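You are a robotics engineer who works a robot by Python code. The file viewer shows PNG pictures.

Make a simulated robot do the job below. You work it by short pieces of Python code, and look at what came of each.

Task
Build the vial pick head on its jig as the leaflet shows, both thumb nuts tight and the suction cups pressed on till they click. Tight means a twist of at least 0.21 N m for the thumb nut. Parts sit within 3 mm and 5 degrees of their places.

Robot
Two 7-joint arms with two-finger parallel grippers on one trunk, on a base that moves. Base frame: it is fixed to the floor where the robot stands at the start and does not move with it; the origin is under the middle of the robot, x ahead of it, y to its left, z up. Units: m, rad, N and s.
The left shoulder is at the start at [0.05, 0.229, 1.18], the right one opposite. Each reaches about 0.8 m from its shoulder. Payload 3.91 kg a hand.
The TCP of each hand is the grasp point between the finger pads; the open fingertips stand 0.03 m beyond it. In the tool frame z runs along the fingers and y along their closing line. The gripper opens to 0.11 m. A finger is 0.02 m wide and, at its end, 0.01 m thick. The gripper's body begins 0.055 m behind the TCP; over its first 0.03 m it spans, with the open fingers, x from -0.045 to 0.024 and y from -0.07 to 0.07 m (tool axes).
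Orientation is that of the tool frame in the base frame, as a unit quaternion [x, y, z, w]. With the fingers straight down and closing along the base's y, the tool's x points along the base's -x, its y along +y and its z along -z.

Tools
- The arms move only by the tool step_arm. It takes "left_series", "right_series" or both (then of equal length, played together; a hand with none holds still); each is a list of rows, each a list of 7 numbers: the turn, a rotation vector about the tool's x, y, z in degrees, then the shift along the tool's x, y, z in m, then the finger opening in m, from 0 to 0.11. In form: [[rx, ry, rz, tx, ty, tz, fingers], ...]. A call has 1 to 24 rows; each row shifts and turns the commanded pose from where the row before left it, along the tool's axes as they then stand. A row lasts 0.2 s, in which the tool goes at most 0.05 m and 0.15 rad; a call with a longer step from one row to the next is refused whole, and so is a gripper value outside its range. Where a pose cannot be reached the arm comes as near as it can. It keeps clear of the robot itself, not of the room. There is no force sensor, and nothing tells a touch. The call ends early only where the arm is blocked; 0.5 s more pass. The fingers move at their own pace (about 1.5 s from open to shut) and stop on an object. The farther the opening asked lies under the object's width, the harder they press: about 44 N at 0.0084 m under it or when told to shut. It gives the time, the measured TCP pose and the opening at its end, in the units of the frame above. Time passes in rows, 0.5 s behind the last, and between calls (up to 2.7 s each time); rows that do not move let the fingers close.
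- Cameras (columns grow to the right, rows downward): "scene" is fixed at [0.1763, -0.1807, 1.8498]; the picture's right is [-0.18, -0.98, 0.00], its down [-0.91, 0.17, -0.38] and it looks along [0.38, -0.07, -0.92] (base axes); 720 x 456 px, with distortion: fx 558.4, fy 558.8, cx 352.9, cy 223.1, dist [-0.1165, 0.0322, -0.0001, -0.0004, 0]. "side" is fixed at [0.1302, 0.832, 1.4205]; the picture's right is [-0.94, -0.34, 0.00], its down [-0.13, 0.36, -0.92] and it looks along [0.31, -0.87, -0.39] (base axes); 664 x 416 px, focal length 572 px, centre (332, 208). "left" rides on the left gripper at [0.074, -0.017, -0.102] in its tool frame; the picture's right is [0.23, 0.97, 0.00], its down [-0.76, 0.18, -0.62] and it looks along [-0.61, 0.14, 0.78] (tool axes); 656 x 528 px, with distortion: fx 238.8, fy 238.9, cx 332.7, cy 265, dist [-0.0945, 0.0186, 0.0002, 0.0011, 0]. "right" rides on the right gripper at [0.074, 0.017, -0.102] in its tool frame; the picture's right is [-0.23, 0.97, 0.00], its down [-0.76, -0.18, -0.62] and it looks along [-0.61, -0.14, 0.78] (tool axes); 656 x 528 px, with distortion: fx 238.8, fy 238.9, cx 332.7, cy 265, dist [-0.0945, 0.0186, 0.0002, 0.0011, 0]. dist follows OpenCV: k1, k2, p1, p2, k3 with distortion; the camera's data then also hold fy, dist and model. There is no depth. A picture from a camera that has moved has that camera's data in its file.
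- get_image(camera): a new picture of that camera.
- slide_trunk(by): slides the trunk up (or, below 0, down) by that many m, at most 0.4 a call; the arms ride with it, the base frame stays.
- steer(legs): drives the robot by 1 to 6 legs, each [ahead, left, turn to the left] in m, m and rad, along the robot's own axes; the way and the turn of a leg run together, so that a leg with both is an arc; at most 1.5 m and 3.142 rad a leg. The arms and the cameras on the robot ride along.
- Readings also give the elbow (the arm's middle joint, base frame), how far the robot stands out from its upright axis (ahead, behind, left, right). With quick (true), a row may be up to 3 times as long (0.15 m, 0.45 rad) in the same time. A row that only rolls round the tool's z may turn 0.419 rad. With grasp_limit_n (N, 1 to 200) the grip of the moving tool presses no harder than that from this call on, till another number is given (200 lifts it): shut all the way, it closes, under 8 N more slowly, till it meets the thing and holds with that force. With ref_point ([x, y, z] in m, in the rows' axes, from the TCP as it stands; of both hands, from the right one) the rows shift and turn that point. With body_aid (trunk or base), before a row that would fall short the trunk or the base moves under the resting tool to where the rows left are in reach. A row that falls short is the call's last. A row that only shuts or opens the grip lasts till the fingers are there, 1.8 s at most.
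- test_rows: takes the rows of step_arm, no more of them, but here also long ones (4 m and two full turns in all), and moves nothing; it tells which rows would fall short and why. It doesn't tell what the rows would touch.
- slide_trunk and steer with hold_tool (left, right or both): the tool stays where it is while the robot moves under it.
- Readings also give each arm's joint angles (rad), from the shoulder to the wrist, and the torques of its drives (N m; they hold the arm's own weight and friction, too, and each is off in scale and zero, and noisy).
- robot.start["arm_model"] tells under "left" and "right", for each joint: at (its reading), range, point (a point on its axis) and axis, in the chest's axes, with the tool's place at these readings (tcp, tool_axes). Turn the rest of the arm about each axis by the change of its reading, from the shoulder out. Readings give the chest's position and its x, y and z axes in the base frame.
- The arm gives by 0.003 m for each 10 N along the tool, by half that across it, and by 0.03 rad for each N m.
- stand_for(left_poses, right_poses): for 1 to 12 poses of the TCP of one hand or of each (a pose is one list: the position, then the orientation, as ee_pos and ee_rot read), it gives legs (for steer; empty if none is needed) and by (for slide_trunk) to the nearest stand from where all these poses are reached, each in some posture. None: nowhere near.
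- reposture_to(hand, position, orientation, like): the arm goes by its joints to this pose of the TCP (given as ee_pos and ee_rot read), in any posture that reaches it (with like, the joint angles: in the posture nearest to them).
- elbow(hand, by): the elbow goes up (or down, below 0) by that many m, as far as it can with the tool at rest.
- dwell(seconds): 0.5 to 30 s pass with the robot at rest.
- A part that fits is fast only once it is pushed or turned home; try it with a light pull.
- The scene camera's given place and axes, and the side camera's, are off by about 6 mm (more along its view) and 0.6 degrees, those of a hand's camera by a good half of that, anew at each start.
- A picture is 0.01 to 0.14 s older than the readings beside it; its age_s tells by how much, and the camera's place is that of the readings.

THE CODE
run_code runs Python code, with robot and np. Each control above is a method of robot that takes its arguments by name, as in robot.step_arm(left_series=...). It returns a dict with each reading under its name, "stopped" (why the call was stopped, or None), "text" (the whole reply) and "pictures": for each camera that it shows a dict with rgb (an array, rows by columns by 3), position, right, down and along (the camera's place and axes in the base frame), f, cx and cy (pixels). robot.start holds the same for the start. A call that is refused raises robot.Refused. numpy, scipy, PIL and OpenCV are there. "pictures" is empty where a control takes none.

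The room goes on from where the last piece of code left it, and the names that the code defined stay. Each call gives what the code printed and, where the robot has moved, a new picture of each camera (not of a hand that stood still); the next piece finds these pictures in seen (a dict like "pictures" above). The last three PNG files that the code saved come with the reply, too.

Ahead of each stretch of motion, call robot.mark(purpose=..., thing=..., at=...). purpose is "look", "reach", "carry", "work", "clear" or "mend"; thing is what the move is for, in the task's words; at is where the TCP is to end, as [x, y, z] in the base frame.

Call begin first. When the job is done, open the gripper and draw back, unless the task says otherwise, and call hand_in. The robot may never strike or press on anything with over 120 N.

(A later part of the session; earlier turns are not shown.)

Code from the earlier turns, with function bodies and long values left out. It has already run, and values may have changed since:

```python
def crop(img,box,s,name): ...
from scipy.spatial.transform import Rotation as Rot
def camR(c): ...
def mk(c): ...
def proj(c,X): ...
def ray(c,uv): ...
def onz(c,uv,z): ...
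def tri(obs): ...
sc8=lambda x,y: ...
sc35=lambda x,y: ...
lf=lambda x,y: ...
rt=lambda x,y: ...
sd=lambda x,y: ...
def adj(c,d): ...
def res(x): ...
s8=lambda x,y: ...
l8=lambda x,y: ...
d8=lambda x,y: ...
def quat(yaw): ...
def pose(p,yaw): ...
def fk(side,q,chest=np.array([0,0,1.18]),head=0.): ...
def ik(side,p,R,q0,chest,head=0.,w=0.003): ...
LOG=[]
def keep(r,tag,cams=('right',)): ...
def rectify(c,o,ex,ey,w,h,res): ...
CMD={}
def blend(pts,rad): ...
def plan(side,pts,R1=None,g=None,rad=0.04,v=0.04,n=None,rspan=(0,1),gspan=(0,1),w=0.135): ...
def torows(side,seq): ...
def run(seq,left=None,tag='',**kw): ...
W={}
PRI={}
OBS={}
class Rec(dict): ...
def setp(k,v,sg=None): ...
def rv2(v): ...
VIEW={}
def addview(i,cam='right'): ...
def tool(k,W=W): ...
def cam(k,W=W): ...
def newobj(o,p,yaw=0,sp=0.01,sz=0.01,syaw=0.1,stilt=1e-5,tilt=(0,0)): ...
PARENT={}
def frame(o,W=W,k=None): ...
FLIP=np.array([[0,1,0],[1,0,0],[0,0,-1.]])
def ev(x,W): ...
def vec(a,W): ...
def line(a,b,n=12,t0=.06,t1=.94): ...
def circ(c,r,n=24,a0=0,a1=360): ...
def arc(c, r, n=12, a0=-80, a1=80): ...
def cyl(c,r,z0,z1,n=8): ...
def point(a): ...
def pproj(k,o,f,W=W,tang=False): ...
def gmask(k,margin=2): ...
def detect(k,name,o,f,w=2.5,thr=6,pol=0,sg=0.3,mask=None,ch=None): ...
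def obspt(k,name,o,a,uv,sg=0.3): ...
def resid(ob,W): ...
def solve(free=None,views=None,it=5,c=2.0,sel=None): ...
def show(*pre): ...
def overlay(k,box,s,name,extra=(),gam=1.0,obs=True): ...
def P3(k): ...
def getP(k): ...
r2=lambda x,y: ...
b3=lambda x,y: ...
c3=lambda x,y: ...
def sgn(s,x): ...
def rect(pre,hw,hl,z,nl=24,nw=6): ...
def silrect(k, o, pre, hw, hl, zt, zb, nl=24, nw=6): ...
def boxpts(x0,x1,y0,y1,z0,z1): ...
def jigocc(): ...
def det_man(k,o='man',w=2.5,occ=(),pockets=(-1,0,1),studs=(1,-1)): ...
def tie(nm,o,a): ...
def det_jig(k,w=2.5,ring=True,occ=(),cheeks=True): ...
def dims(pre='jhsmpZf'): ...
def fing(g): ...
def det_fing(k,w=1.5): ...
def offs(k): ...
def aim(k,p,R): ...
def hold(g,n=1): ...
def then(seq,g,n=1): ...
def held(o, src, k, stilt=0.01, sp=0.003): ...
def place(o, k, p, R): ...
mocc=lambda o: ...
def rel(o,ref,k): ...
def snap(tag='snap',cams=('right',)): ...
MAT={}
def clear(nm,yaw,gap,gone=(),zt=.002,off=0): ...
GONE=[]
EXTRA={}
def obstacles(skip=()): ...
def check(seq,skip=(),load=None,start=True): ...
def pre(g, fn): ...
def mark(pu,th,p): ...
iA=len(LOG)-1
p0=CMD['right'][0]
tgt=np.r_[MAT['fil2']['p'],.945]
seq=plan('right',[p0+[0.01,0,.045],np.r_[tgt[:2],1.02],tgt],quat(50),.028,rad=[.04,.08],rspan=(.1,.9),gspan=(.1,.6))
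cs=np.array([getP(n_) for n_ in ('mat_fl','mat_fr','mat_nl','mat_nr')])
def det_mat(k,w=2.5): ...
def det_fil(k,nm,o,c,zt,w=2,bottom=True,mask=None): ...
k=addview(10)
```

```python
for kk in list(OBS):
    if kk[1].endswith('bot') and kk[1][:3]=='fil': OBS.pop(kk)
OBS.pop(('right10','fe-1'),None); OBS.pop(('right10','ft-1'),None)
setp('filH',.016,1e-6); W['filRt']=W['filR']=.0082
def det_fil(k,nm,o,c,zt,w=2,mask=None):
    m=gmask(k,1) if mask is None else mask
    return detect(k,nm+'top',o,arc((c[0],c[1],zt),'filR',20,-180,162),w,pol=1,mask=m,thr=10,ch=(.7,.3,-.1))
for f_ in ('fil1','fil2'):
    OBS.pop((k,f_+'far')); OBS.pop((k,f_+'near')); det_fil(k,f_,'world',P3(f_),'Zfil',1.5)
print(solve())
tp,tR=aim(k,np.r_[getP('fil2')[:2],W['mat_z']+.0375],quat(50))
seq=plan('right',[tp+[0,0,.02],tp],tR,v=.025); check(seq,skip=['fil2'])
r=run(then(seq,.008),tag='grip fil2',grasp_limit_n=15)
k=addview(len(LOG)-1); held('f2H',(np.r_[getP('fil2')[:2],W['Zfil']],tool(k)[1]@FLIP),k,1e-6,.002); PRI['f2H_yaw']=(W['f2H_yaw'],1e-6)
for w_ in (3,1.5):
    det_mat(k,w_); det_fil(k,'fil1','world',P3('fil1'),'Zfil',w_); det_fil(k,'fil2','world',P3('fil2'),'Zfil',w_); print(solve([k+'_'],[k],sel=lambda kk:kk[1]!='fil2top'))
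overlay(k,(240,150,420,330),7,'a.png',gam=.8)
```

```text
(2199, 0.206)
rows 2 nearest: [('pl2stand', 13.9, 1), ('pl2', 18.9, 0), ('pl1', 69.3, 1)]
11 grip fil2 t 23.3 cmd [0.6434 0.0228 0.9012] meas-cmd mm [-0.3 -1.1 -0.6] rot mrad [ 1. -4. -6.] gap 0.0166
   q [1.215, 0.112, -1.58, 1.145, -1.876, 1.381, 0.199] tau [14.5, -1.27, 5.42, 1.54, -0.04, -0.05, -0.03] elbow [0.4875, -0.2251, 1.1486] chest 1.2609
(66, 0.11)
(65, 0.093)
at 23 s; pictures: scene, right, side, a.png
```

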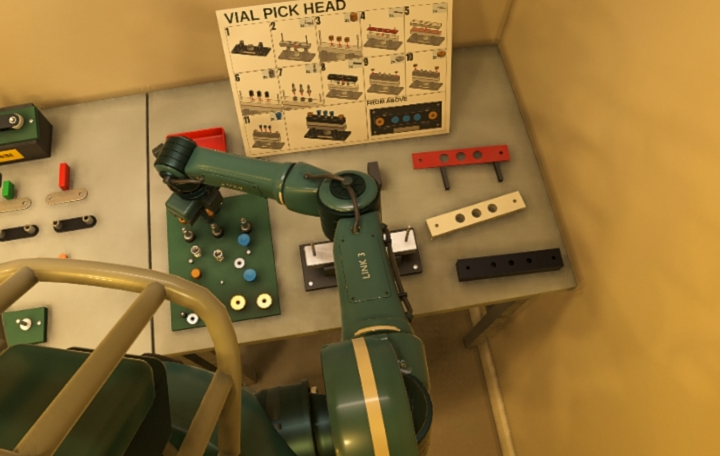

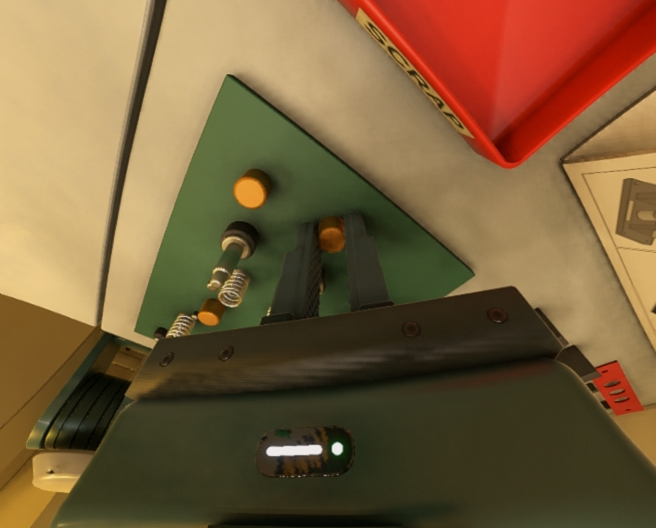

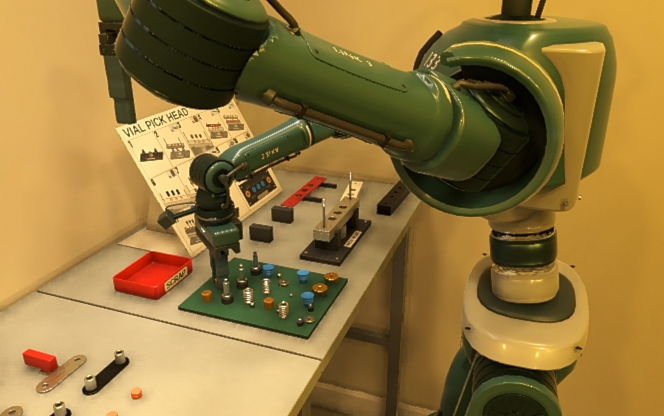

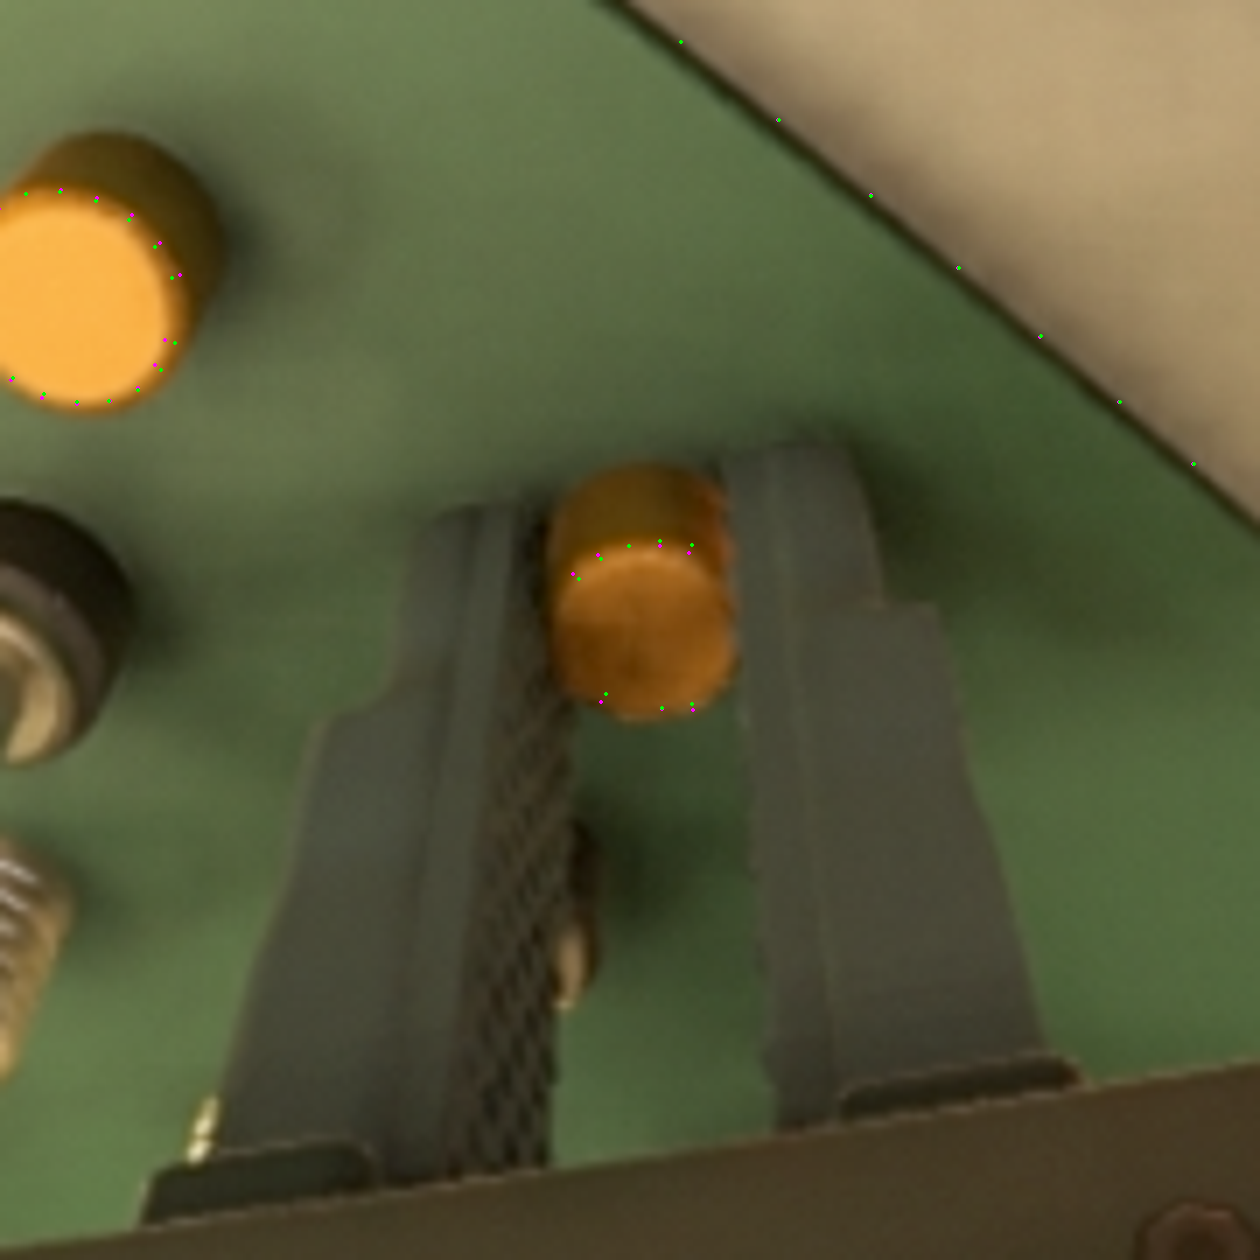

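```python
OBS.pop((k,'fil2top')); setp('filO',.009,.0003)
def heldround(o,k,xy,zb,srx=1e-6):
    p,R=tool(k); R0=R@FLIP; pl=R0.T@(np.r_[xy,zb]-p); PARENT[o]='tool'
    up=R0.T@[0,0,1.]
    newobj(o,(0,pl[1],pl[2]),0,.0015,.0002,1e-6,1e-6,(-up[1],0)); PRI[o+'_x']=(0.,.0003); PRI[o+'_rx']=(-up[1],srx)
    print('seat before closing mm',(pl*1e3).round(2))
Z0=np.zeros((528,656),np.uint8)
def det_filH(k,o,w=2):
    return detect(k,'hfar',o,arc((0,0,.0152),'filO',12,130,230),w,pol=1,mask=Z0,thr=10,ch=(1,-.3,-.3))+detect(k,'hbot',o,arc((0,0,.0008),'filO',12,-55,45),w,mask=Z0,thr=8)
heldround('f2H',k,getP('fil2')[:2],W['mat_z'])
for w_ in (2.5,1.2): det_filH(k,'f2H',w_); print(solve(['f2H_','filO'],[k]))
show('f2H_','filO'); overlay(k,(300,195,370,270),10,'a.png',gam=.8)
GONE.append('fil2')
def slot(y,z,x=0):
    p,R=frame('M'); return p+R@[x,y,z],R
def carry(k,o,y,zb,th,load,yaw=0,top=1.045,skip=(),zfin=None,v=.04):
    p,R=slot(y,zb); Rz=rv2([0,0,np.radians(yaw)])
    tp,tR=place(o,k,p,R@Rz); tp=tp-JOFF[0]; tR=JOFF[1].T@tR; p0=CMD['right'][0]
    seq=plan('right',[np.r_[p0[:2],top-.02],np.r_[tp[:2],top+.012],tp],tR,rad=[.08,.05],rspan=(.12,.85),v=v)
    if check(seq,load=load,skip=skip)<.0035: print('NOT RUN'); return None
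    mark('carry',th,tp if zfin is None else tp+[0,0,zfin-zb]); r=run(seq,tag=th+' hover'); return addview(len(LOG)-1)
JOFF=(np.array([0.0003,-0.0004,0.]),rv2([.005,-.003,-.003]))
k=carry(k,'f2H',-W['pY'],.006,'filter',(.009,.009,.038),zfin=-.005)
def loc_jig(k,o=None,occ=(),pockets=(-1,0,1),studs=(1,-1),ws=(4,1.5)):
    for w_ in ws:
        det_jig(k,w_,ring=False,occ=mocc('M')+list(occ)); det_man(k,'M',w_,occ=occ,pockets=pockets,studs=studs); q=solve([k+'_'],[k],sel=lambda kk:kk[1][0]!='h')
    return q
def cylocc(o,rr,z0,z1,c=(0,0)): return [(o,[[c[0]+rr*np.cos(a),c[1]+rr*np.sin(a),z] for a in np.arange(0,6.3,.4) for z in (z0,z1)])]
if k:
    print(loc_jig(k,occ=cylocc('f2H',.009,0,.016),studs=(1,)))
    for w_ in (2,1.2): det_filH(k,'f2H',w_)
    print(solve(['f2H_','M_',k+'_'])); show('f2H_','M_'); rel('f2H','M',k)
    overlay(k,(220,60,420,330),5,'b.png',gam=.8)
```

```text
seat before closing mm [  1.22   0.07 -36.31]
(84, 0.142)
(83, 0.132)
f2H_x=-0.16(0.11)  f2H_y=-0.59(0.14)  f2H_z=-36.30(0.20)
filO=8.67(0.06)
rows 15 nearest: [('pl2stand', 15.3, 0), ('pl2', 19.4, 0), ('stud-1', 30.7, 14), ('stud1', 35.8, 9)]
12 filter hover t 26.7 cmd [ 0.5028 -0.2802  0.9687] meas-cmd mm [ 0.2 -1.3 -2. ] rot mrad [-3. -1. -3.] gap 0.0166
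   q [1.203, 1.243, -1.522, 2.114, -1.831, 1.379, -0.651] tau [8.01, 2.33, 5.71, 1.36, 0.0, -0.01, -0.01] elbow [0.3032, -0.5004, 1.2213] chest 1.2635
(116, 0.22)
(2410, 0.204)
f2H_x=-0.19(0.08)  f2H_y=-0.59(0.12)  f2H_z=-36.33(0.18)
M_x=-0.09(0.03)  M_y=0.32(0.03)  M_z=57.57(0.10)  M_yaw=-2.14(0.46)  M_rx=1.12(1.10)  M_ry=-1.61(1.39)
f2H in M mm [  0.19 -35.13   5.71] mrad [-7.4  2.4 -1.2]
at 27 s; pictures: scene, right, side, a.png, b.png
```

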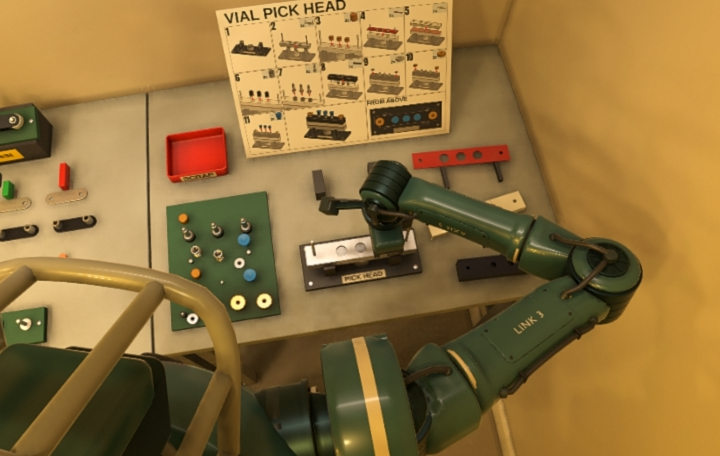

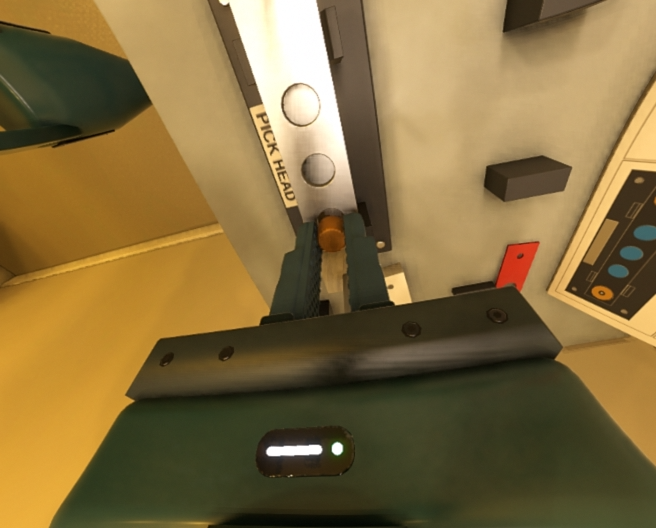

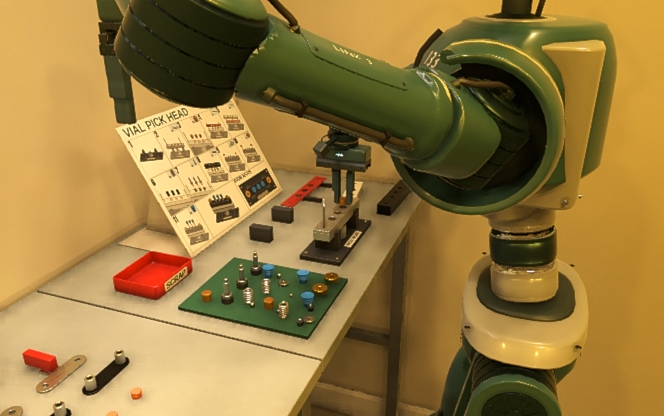

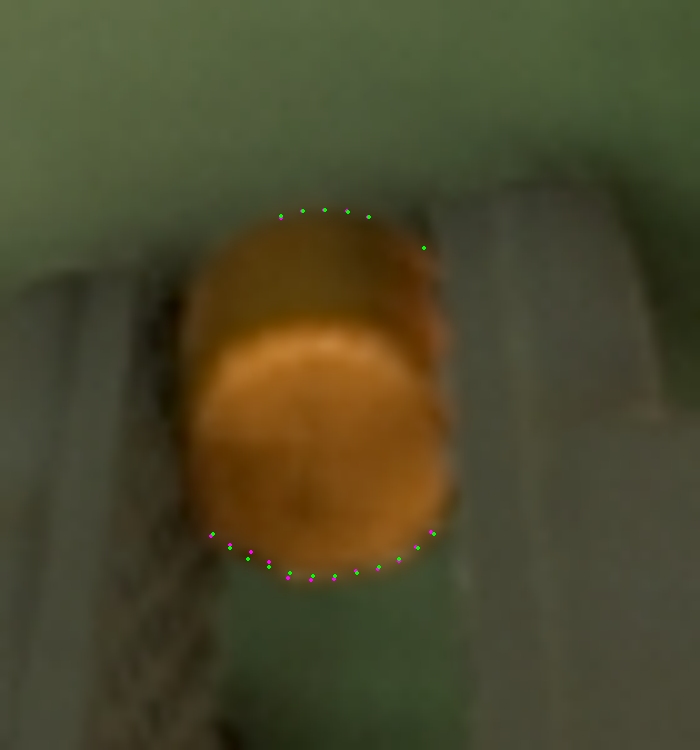

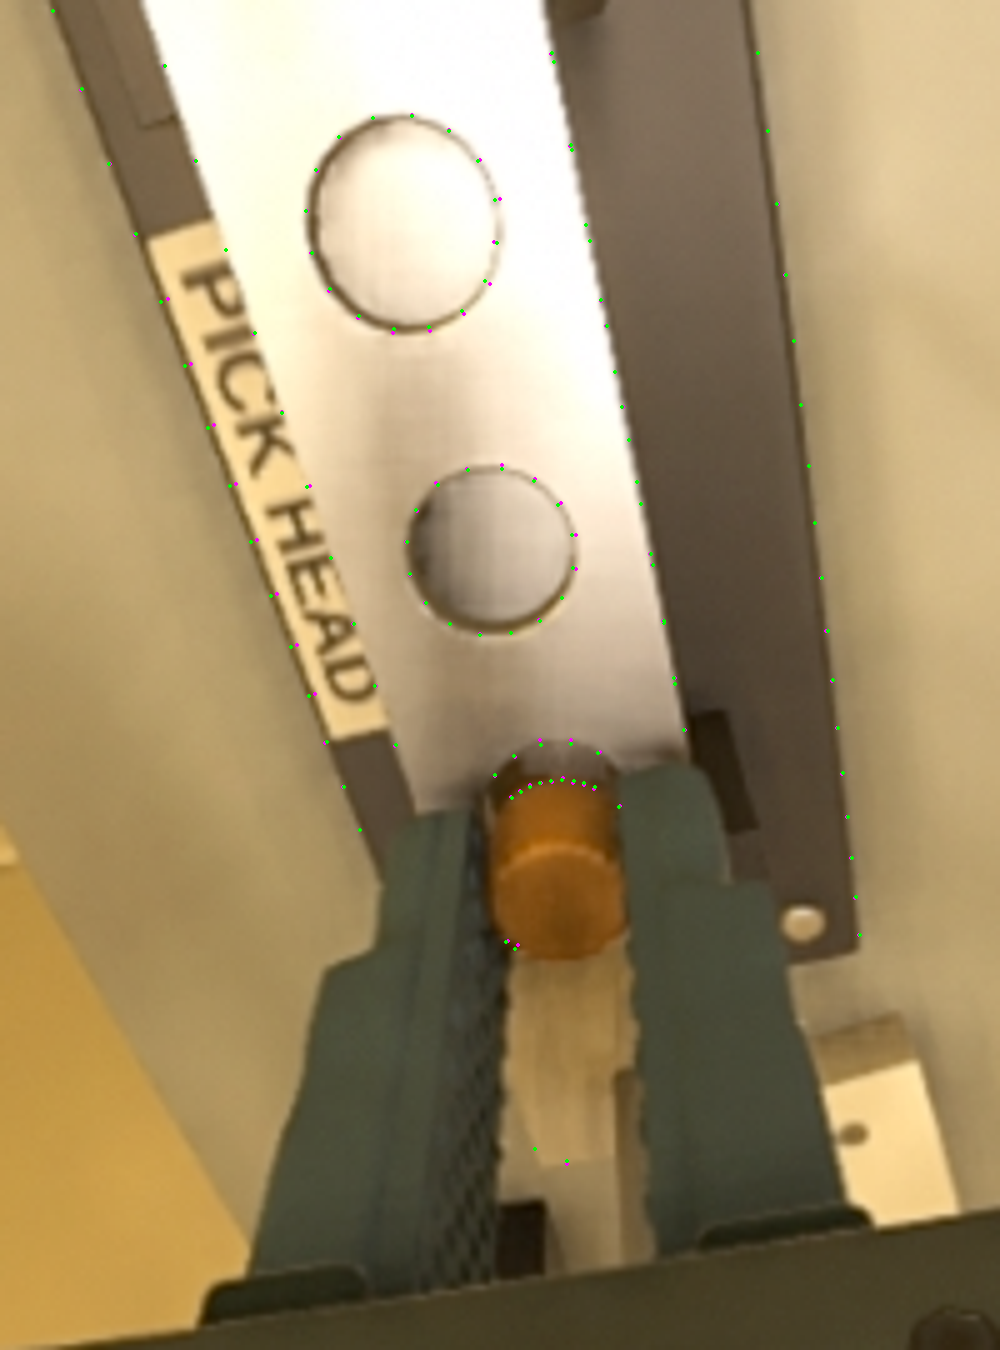

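```python
def lower(k,o,y,zb,x=0,v=.008,lead=.003,keepR=True,tag='down',**kw):
    p,R=slot(y,zb,x); po,Ro=frame(o,W,k)
    tp,tR=aim(k,*place(o,k,p,Ro if keepR else R)); p0=CMD['right'][0]
    print('shift mm',((tp-p0)*1e3).round(2))
    seq=plan('right',[np.r_[tp[:2],p0[2]-lead]],tR,n=2)[1:]; sv=CMD['right']; CMD['right']=list(seq[-1]); seq+=plan('right',[tp],v=v); CMD['right']=sv
    run(seq,tag=tag,**kw); return addview(len(LOG)-1)
k=lower(k,'f2H',-W['pY']-.0002,-.0052,lead=.002)
print(loc_jig(k,occ=cylocc('f2H',.009,0,.016),studs=(1,))); rel('f2H','M',k)
det_filH(k,'f2H',1.5); overlay(k,(270,130,400,290),8,'a.png',gam=.8)
```

```text
shift mm [ -0.16   0.82 -10.91]
13 down t 27.7 cmd [ 0.5026 -0.2794  0.9578] meas-cmd mm [-0.5 -2.2  0.9] rot mrad [-3. -1. -3.] gap 0.0166
   q [1.182, 1.236, -1.531, 2.108, -1.855, 1.358, -0.644] tau [6.04, 2.87, 4.2, 1.76, 0.27, 0.03, 0.01] elbow [0.3105, -0.4978, 1.2178] chest 1.2635
(97, 0.23)
f2H in M mm [ -0.85 -34.33  -3.87] mrad [-5.9  0.6 -1.6]
at 28 s; pictures: scene, right, side, a.png
```

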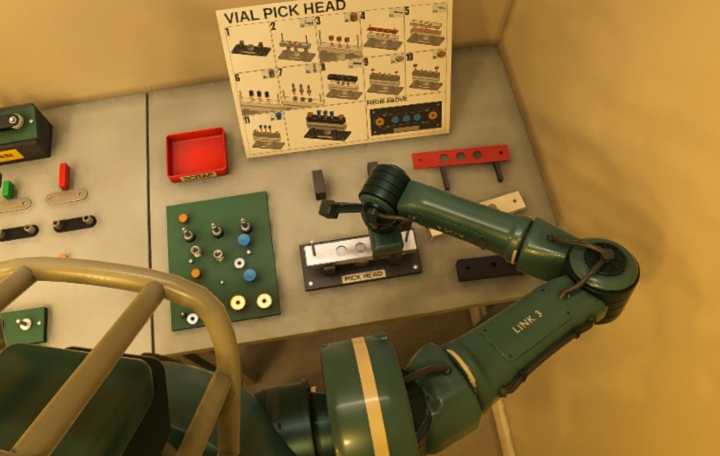

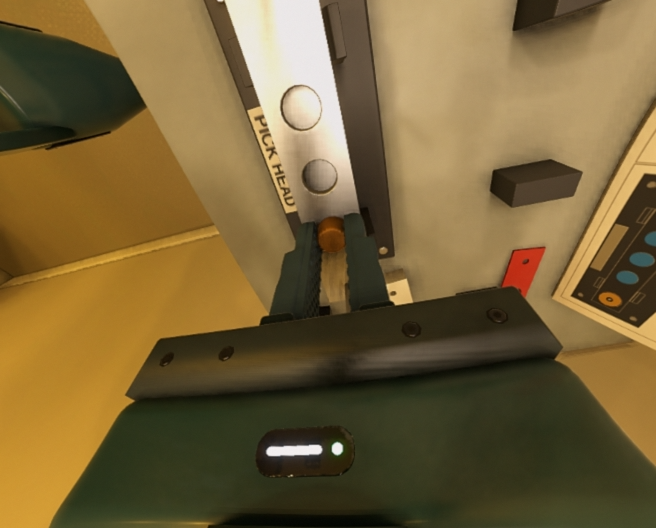

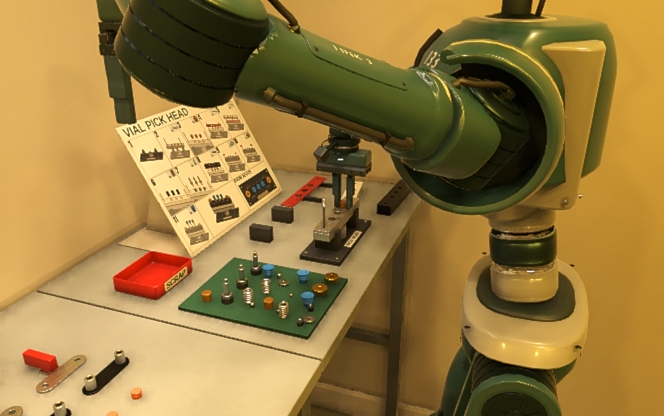

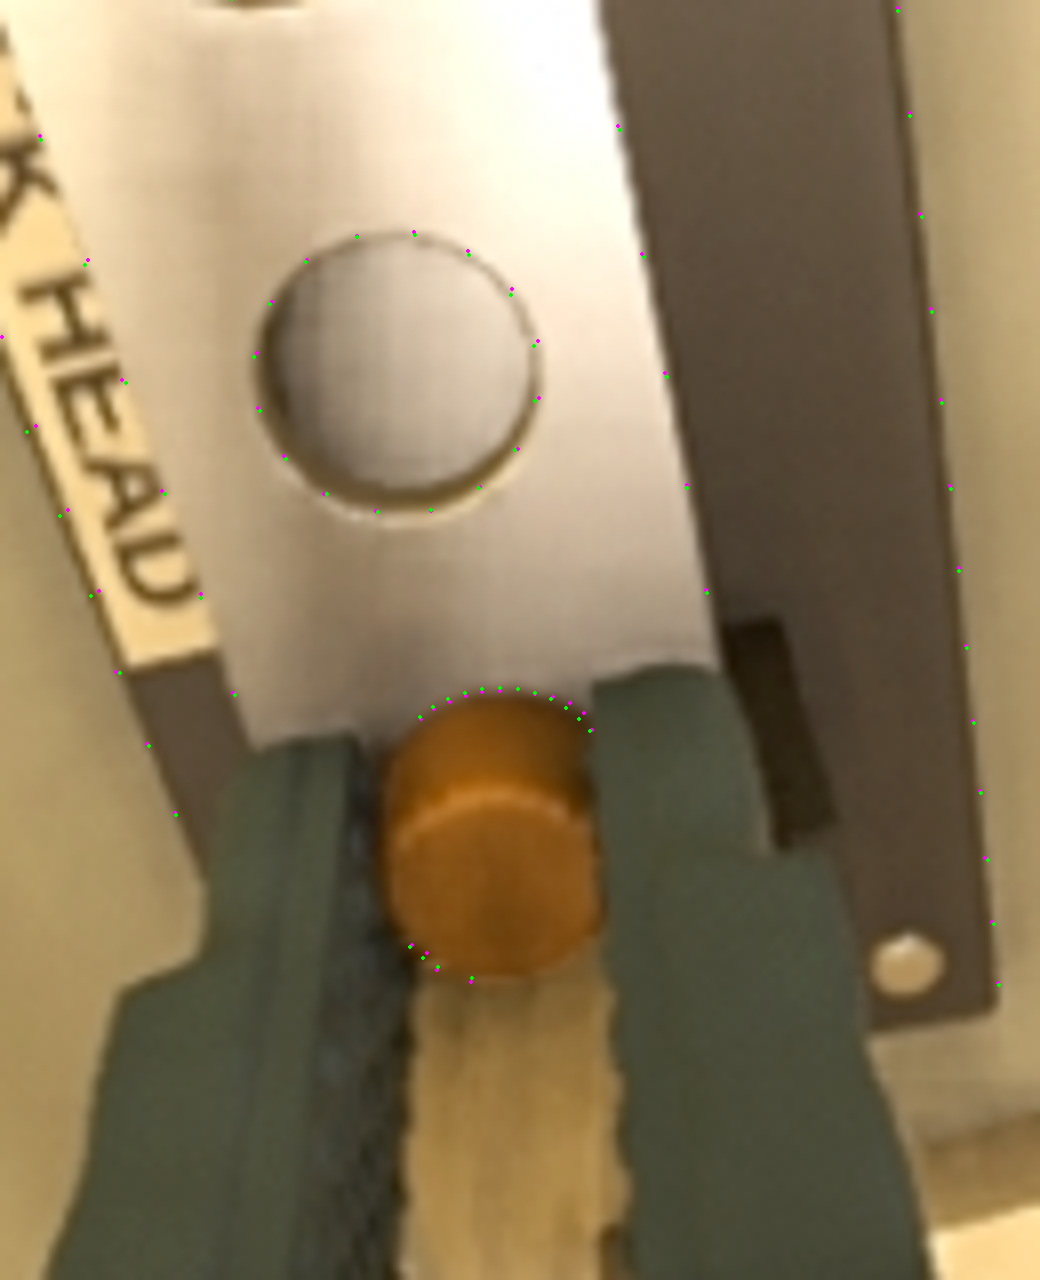

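```python
def release(th,g,dz=.04,tag='off'):
    p0=CMD['right'][0]; mark('clear',th,p0+[0,0,dz])
    run(pre(g,lambda:plan('right',[p0+[0,0,dz]],v=.03)),tag=tag+' '+th); return addview(len(LOG)-1)
def tomat(nm,th,yaw,g,zh,zg,top=1.045,dxy=(0,0)):
    p0=CMD['right'][0]; tgt=np.r_[MAT[nm]['p']+dxy,zh]-MOFF
    seq=plan('right',[np.r_[p0[:2],max(top,p0[2]+.005)],np.r_[tgt[:2],top-.02],tgt],quat(yaw),g,rad=[.04,.08],rspan=(.1,.9),gspan=(.1,.6))
    if check(seq)<.006: print('NOT RUN'); return None
    mark('reach',th,np.r_[tgt[:2],zg]); run(seq,tag='over '+nm); return addview(len(LOG)-1)
MOFF=np.array([.0002,-.0013,0])
for nm in ('fil1','fil2','fil3'): MAT[nm]['p']=getP(nm)[:2]
kA=release('filter',.028)
EXTRA['FR']=(-.034,.009,.939)
setp('FR_x',0,.001); setp('FR_y',-.034,.001); setp('FRz',.012,.002)
print(loc_jig(kA,pockets=(0,1),occ=cylocc('M',.009,0,.012,(0,-.034)),studs=(1,)))
for w_ in (2.5,1.2): det_fil(kA,'FR','M',('FR_x','FR_y'),'FRz',w_); solve(['FR_','FRz'],[kA])
show('FR_','FRz'); overlay(kA,(270,100,400,260),6,'a.png',gam=.8)
k=tomat('fil1','filter',45,.028,.945,.902)
for w_ in (4,1.5):
    det_mat(k,w_); det_fil(k,'fil1','world',P3('fil1'),'Zfil',w_); det_fil(k,'fil3','world',P3('fil3'),'Zfil',min(w_,2)); print(solve([k+'_'],[k]))
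print(offs(k)[0])
```

```text
14 off filter t 29.0 cmd [ 0.5026 -0.2794  0.9978] meas-cmd mm [-0.3  0.  -1.1] rot mrad [-3. -1. -3.] gap 0.0283
   q [1.244, 1.262, -1.473, 2.155, -1.775, 1.447, -0.644] tau [7.74, 1.67, 5.57, 1.24, -0.03, 0.05, 0.01] elbow [0.3024, -0.504, 1.2267] chest 1.2635
(117, 0.24)
FR_x=0.13(0.13)  FR_y=-34.02(0.45)
FRz=8.15(1.00)
rows 14 nearest: [('pl1', 17.2, 13), ('stud1', 19.3, 4), ('FR', 31.1, 0), ('stud-1', 38.1, 0)]
15 over fil1 t 32.1 cmd [0.6406 0.0745 0.945 ] meas-cmd mm [-0.8 -0.   0. ] rot mrad [ 3. -3. -6.] gap 0.0283
   q [1.304, -0.021, -1.571, 1.075, -1.81, 1.449, 0.333] tau [15.05, -1.21, 5.19, 1.55, -0.11, -0.13, 0.01] elbow [0.4928, -0.185, 1.1754] chest 1.2573
(68, 0.122)
(68, 0.096)
[-0.0002 -0.0016 -0.0007]
at 32 s; pictures: scene, right, side, a.png
```

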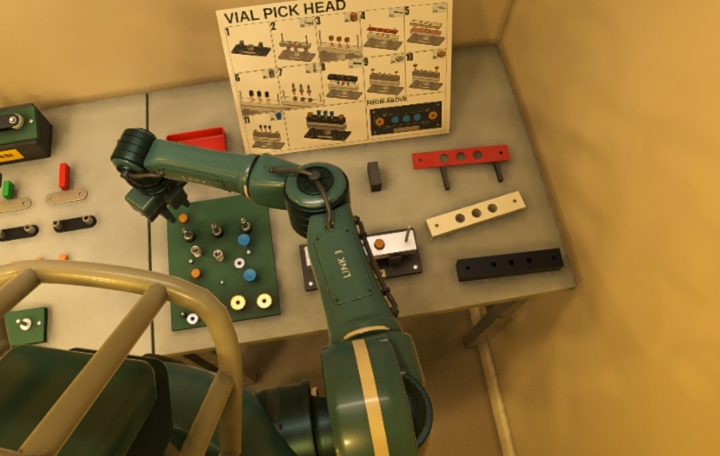

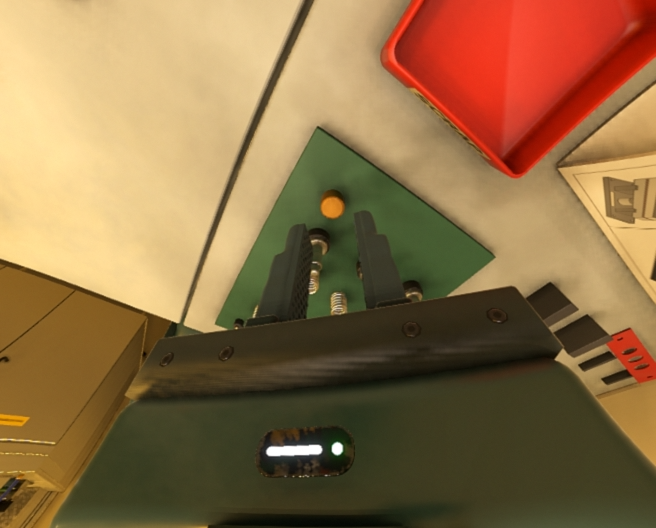

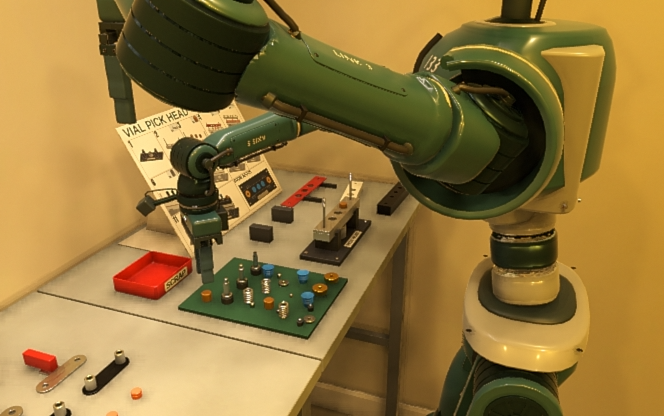

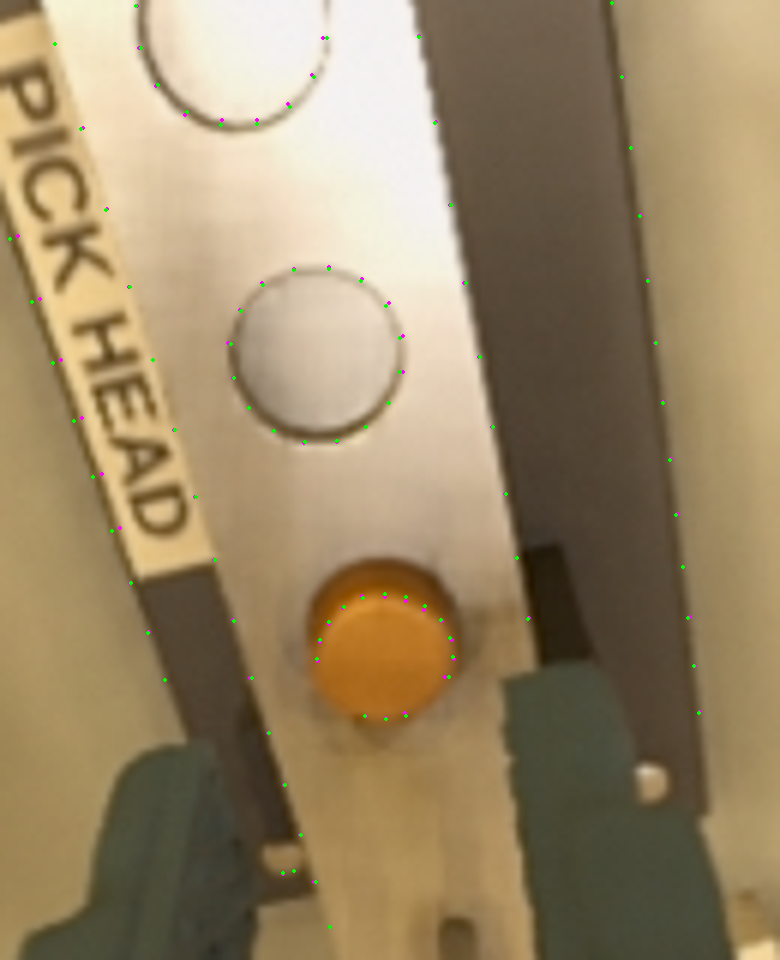

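```python
def jac(e):
    q=np.array(e['r']['right_joint angles']); ch=np.array(e['r']['chest position']); p,R,_=fk('right',q,ch,.003); J=np.zeros((6,7))
    for j in range(7):
        d=np.zeros(7); d[j]=1e-5; p2,R2,_=fk('right',q+d,ch,.003); J[:3,j]=(p2-p)/1e-5; J[3:,j]=Rot.from_matrix(R2@R.T).as_rotvec()/1e-5
    return J
def force(i,i0):
    dt=np.array(LOG[i]['r']['right_joint torques'])-np.array(LOG[i0]['r']['right_joint torques']); J=jac(LOG[i]); w=1/np.array([.4,.4,.3,.3,.06,.06,.04])
    f=np.linalg.lstsq(J[:3].T*w[:,None],-dt*w,rcond=None)[0]; print('force on tool N',f.round(1),'rest',(J[:3].T@f+dt).round(2),'dtau7',round(dt[6],2))
force(13,12); force(8,6); force(14,12)
def fixview(cn,tag=None):
    c=robot.get_image(camera=cn)['pictures'][cn]; k=f'{cn}{len(LOG)-1}'; VIEW[k]=dict(c=mk(c),kind=cn,f=c['rgb'].astype(np.float32)); return k
ks=fixview('side'); kc=fixview('scene')
ex_=[('M',circ((0,-.034,z),.0088,16)) for z in (.012,)]+[('M',f) for f in rect('','hW','hL',0).values()]
overlay(ks,(305,170,375,250),14,'a.png',ex_); overlay(kc,(360,220,425,280),16,'b.png',ex_)
ex_=[('M',circ((0,-.034,.012),.0082,24)),('M',circ((0,-.034,0),.0096,24))]
overlay(kA,(305,180,360,235),16,'c.png',ex_,gam=.8,obs=False)
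```

```text
force on tool N [ 1.4 -0.6  4.3] rest [-0.21  0.81  0.01  0.29 -0.01 -0.03  0.02] dtau7 0.02
force on tool N [-0.3 -0.2  4.7] rest [-0.18  0.42  0.03  0.23 -0.01 -0.02 -0.07] dtau7 -0.07
force on tool N [0.  0.2 0.7] rest [-0.05 -0.72  0.07 -0.04 -0.01  0.03  0.02] dtau7 0.02
at 32 s; pictures: a.png, b.png, c.png
```

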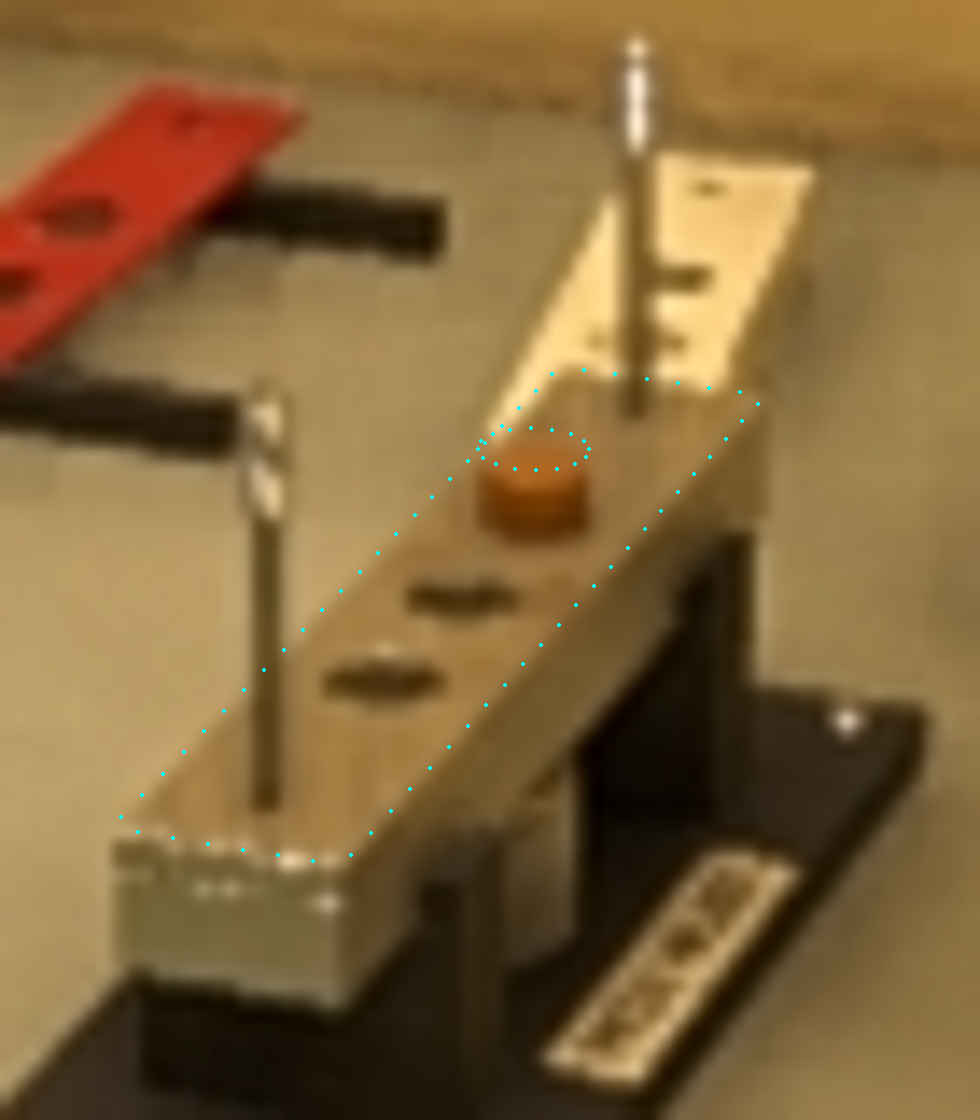

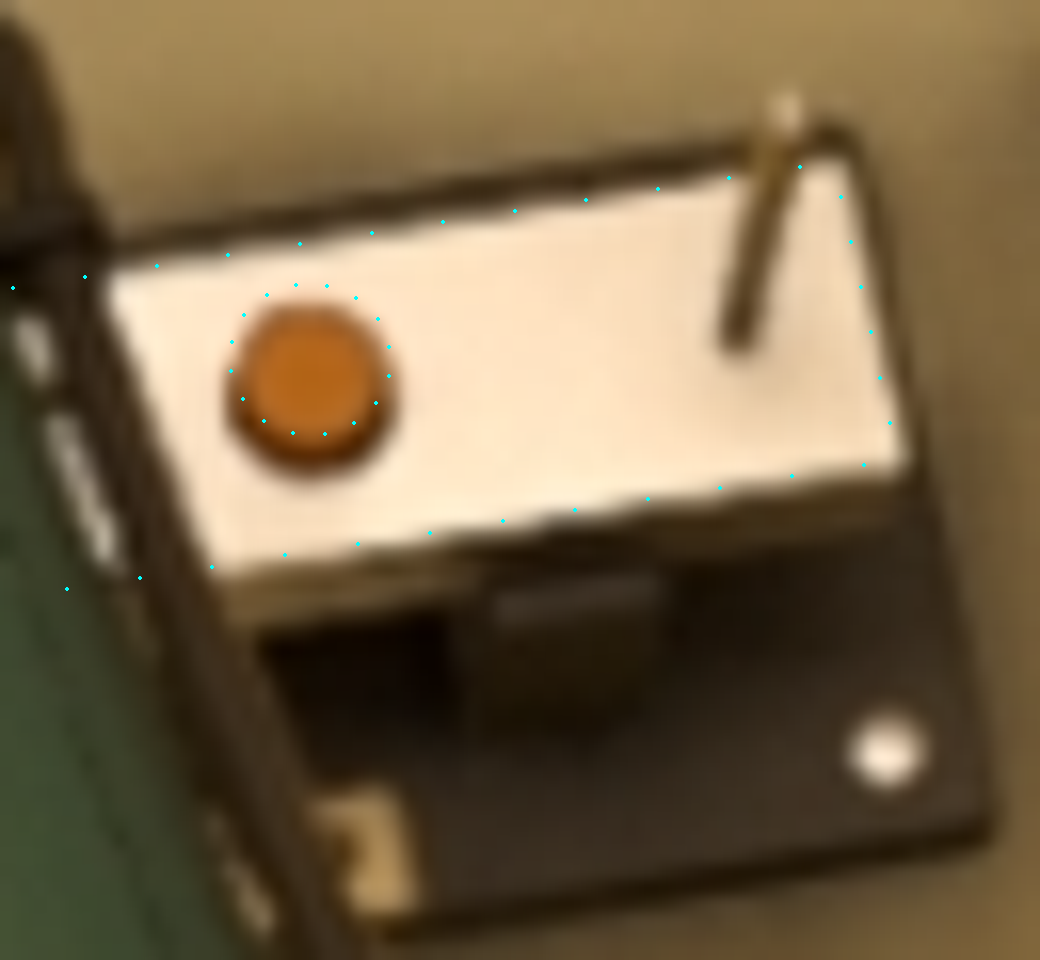

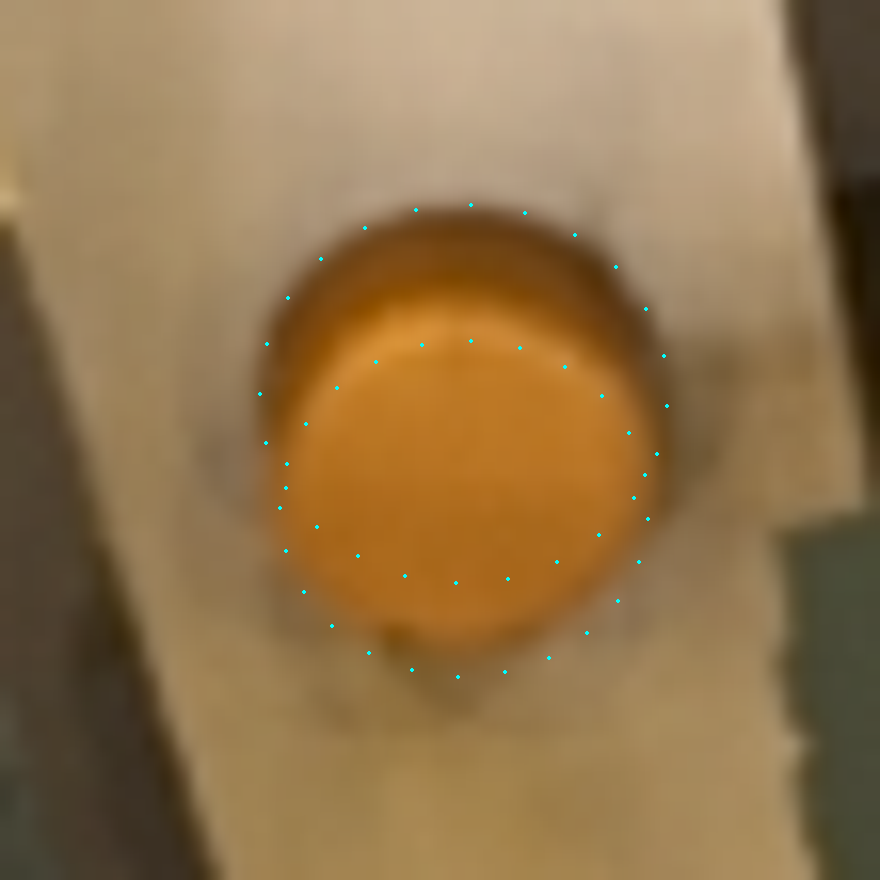

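```python
setp('fG',0,.002)
def det_fing(k,w=1.5,thr=20):
    g=LOG[int(k[5:])]['r']['right_finger_gap']/2; n=0
    for s_ in (1,-1):
        y=sgn(s_,f'{g}+fG')
        n+=detect(k,f'ft{s_}','tool',line(('fW',y,'fZ'),('-fW',y,'fZ'),6,.15,.85),w,mask=Z0,thr=thr,sg=.4)
        n+=detect(k,f'fe{s_}','tool',line(('-fW',y,'fZ'),('-fW',y,-.01),8,.1,1),w,mask=Z0,thr=thr,sg=.5)
        n+=detect(k,f'fn{s_}','tool',line(('fW',y,'fZ'),('fW',sgn(s_,f'{g}+fG+.005'),'fZ'),4,.2,1),w,mask=Z0,thr=thr,sg=.4)
    return n
for kk in list(OBS):
    if kk[1][:4]=='fing' or kk[1] in('ft1','ft-1','fe1','fe-1'): OBS.pop(kk)
for kk in ('right0','right2','right3','right9','right14'): print(det_fing(kk))
print(solve()); show('mright_','fW','fG','fZ','mat_','jig_','M_','f2H_'); rel('f2H','M','right13')
for kk,ob in OBS.items():
    if kk[1][:2] in('ft','fe','fn'): print(kk,resid(ob,W).mean().round(2),end='; ')
overlay('right14',(270,190,400,290),10,'a.png',gam=.7); overlay('right9',(260,190,410,290),10,'b.png',gam=.7); overlay('right13',(280,195,380,270),12,'c.png',fing(.0083),gam=.7)
```

```text
34
32
35
23
25
(2781, 0.212)
mright_0=-0.42(0.17)  mright_1=-0.13(0.13)  mright_2=3.43(0.36)  mright_3=-0.47(0.66)  mright_4=-0.59(0.81)  mright_5=-3.67(0.77)
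fW=9.58(0.06)
fG=0.37(0.07)
fZ=29.98(0.29)
mat_x=552.73(0.25)  mat_y=11.52(0.26)  mat_z=865.19(0.49)  mat_yaw=-16.66(0.96)
jig_x=503.83(0.19)  jig_y=-247.18(0.23)  jig_z=869.45(0.49)  jig_yaw=-16.11(0.87)
M_x=-0.14(0.07)  M_y=0.43(0.13)  M_z=57.75(0.34)  M_yaw=-2.50(0.56)  M_rx=-0.78(1.24)  M_ry=-1.38(1.49)
f2H_x=0.03(0.08)  f2H_y=-0.89(0.22)  f2H_z=-36.31(0.20)
f2H in M mm [ -0.81 -34.85  -4.63] mrad [-4.7 -0.2 -2.5]
('right0', 'ft1') -0.22; ('right0', 'fe1') -0.11; ('right0', 'fn1') 0.02; ('right0', 'ft-1') -0.24; ('right0', 'fe-1') -0.19; ('right0', 'fn-1') 0.13; ('right2', 'ft1') -0.21; ('right2', 'fe1') -0.16; ('right2', 'fn1') 0.21; ('right2', 'ft-1') -0.17; ('right2', 'fe-1') -0.23; ('right2', 'fn-1') 0.11; ('right3', 'ft1') -0.12; ('right3', 'fe1') 0.04; ('right3', 'fn1') 0.0; ('right3', 'ft-1') -0.03; ('right3', 'fe-1') -0.01; ('right3', 'fn-1') 0.0; ('right9', 'ft1') 0.4; ('right9', 'fe1') 0.03; ('right9', 'ft-1') 0.31; ('right9', 'fe-1') 0.18; ('right9', 'fn-1') -0.01; ('right14', 'ft1') 0.68; ('right14', 'fe1') 1.61; ('right14', 'fn1') 0.1; ('right14', 'ft-1') -2.04; ('right14', 'fe-1') 0.44; ('right14', 'fn-1') 0.33;
at 32 s; pictures: a.png, b.png, c.png
```

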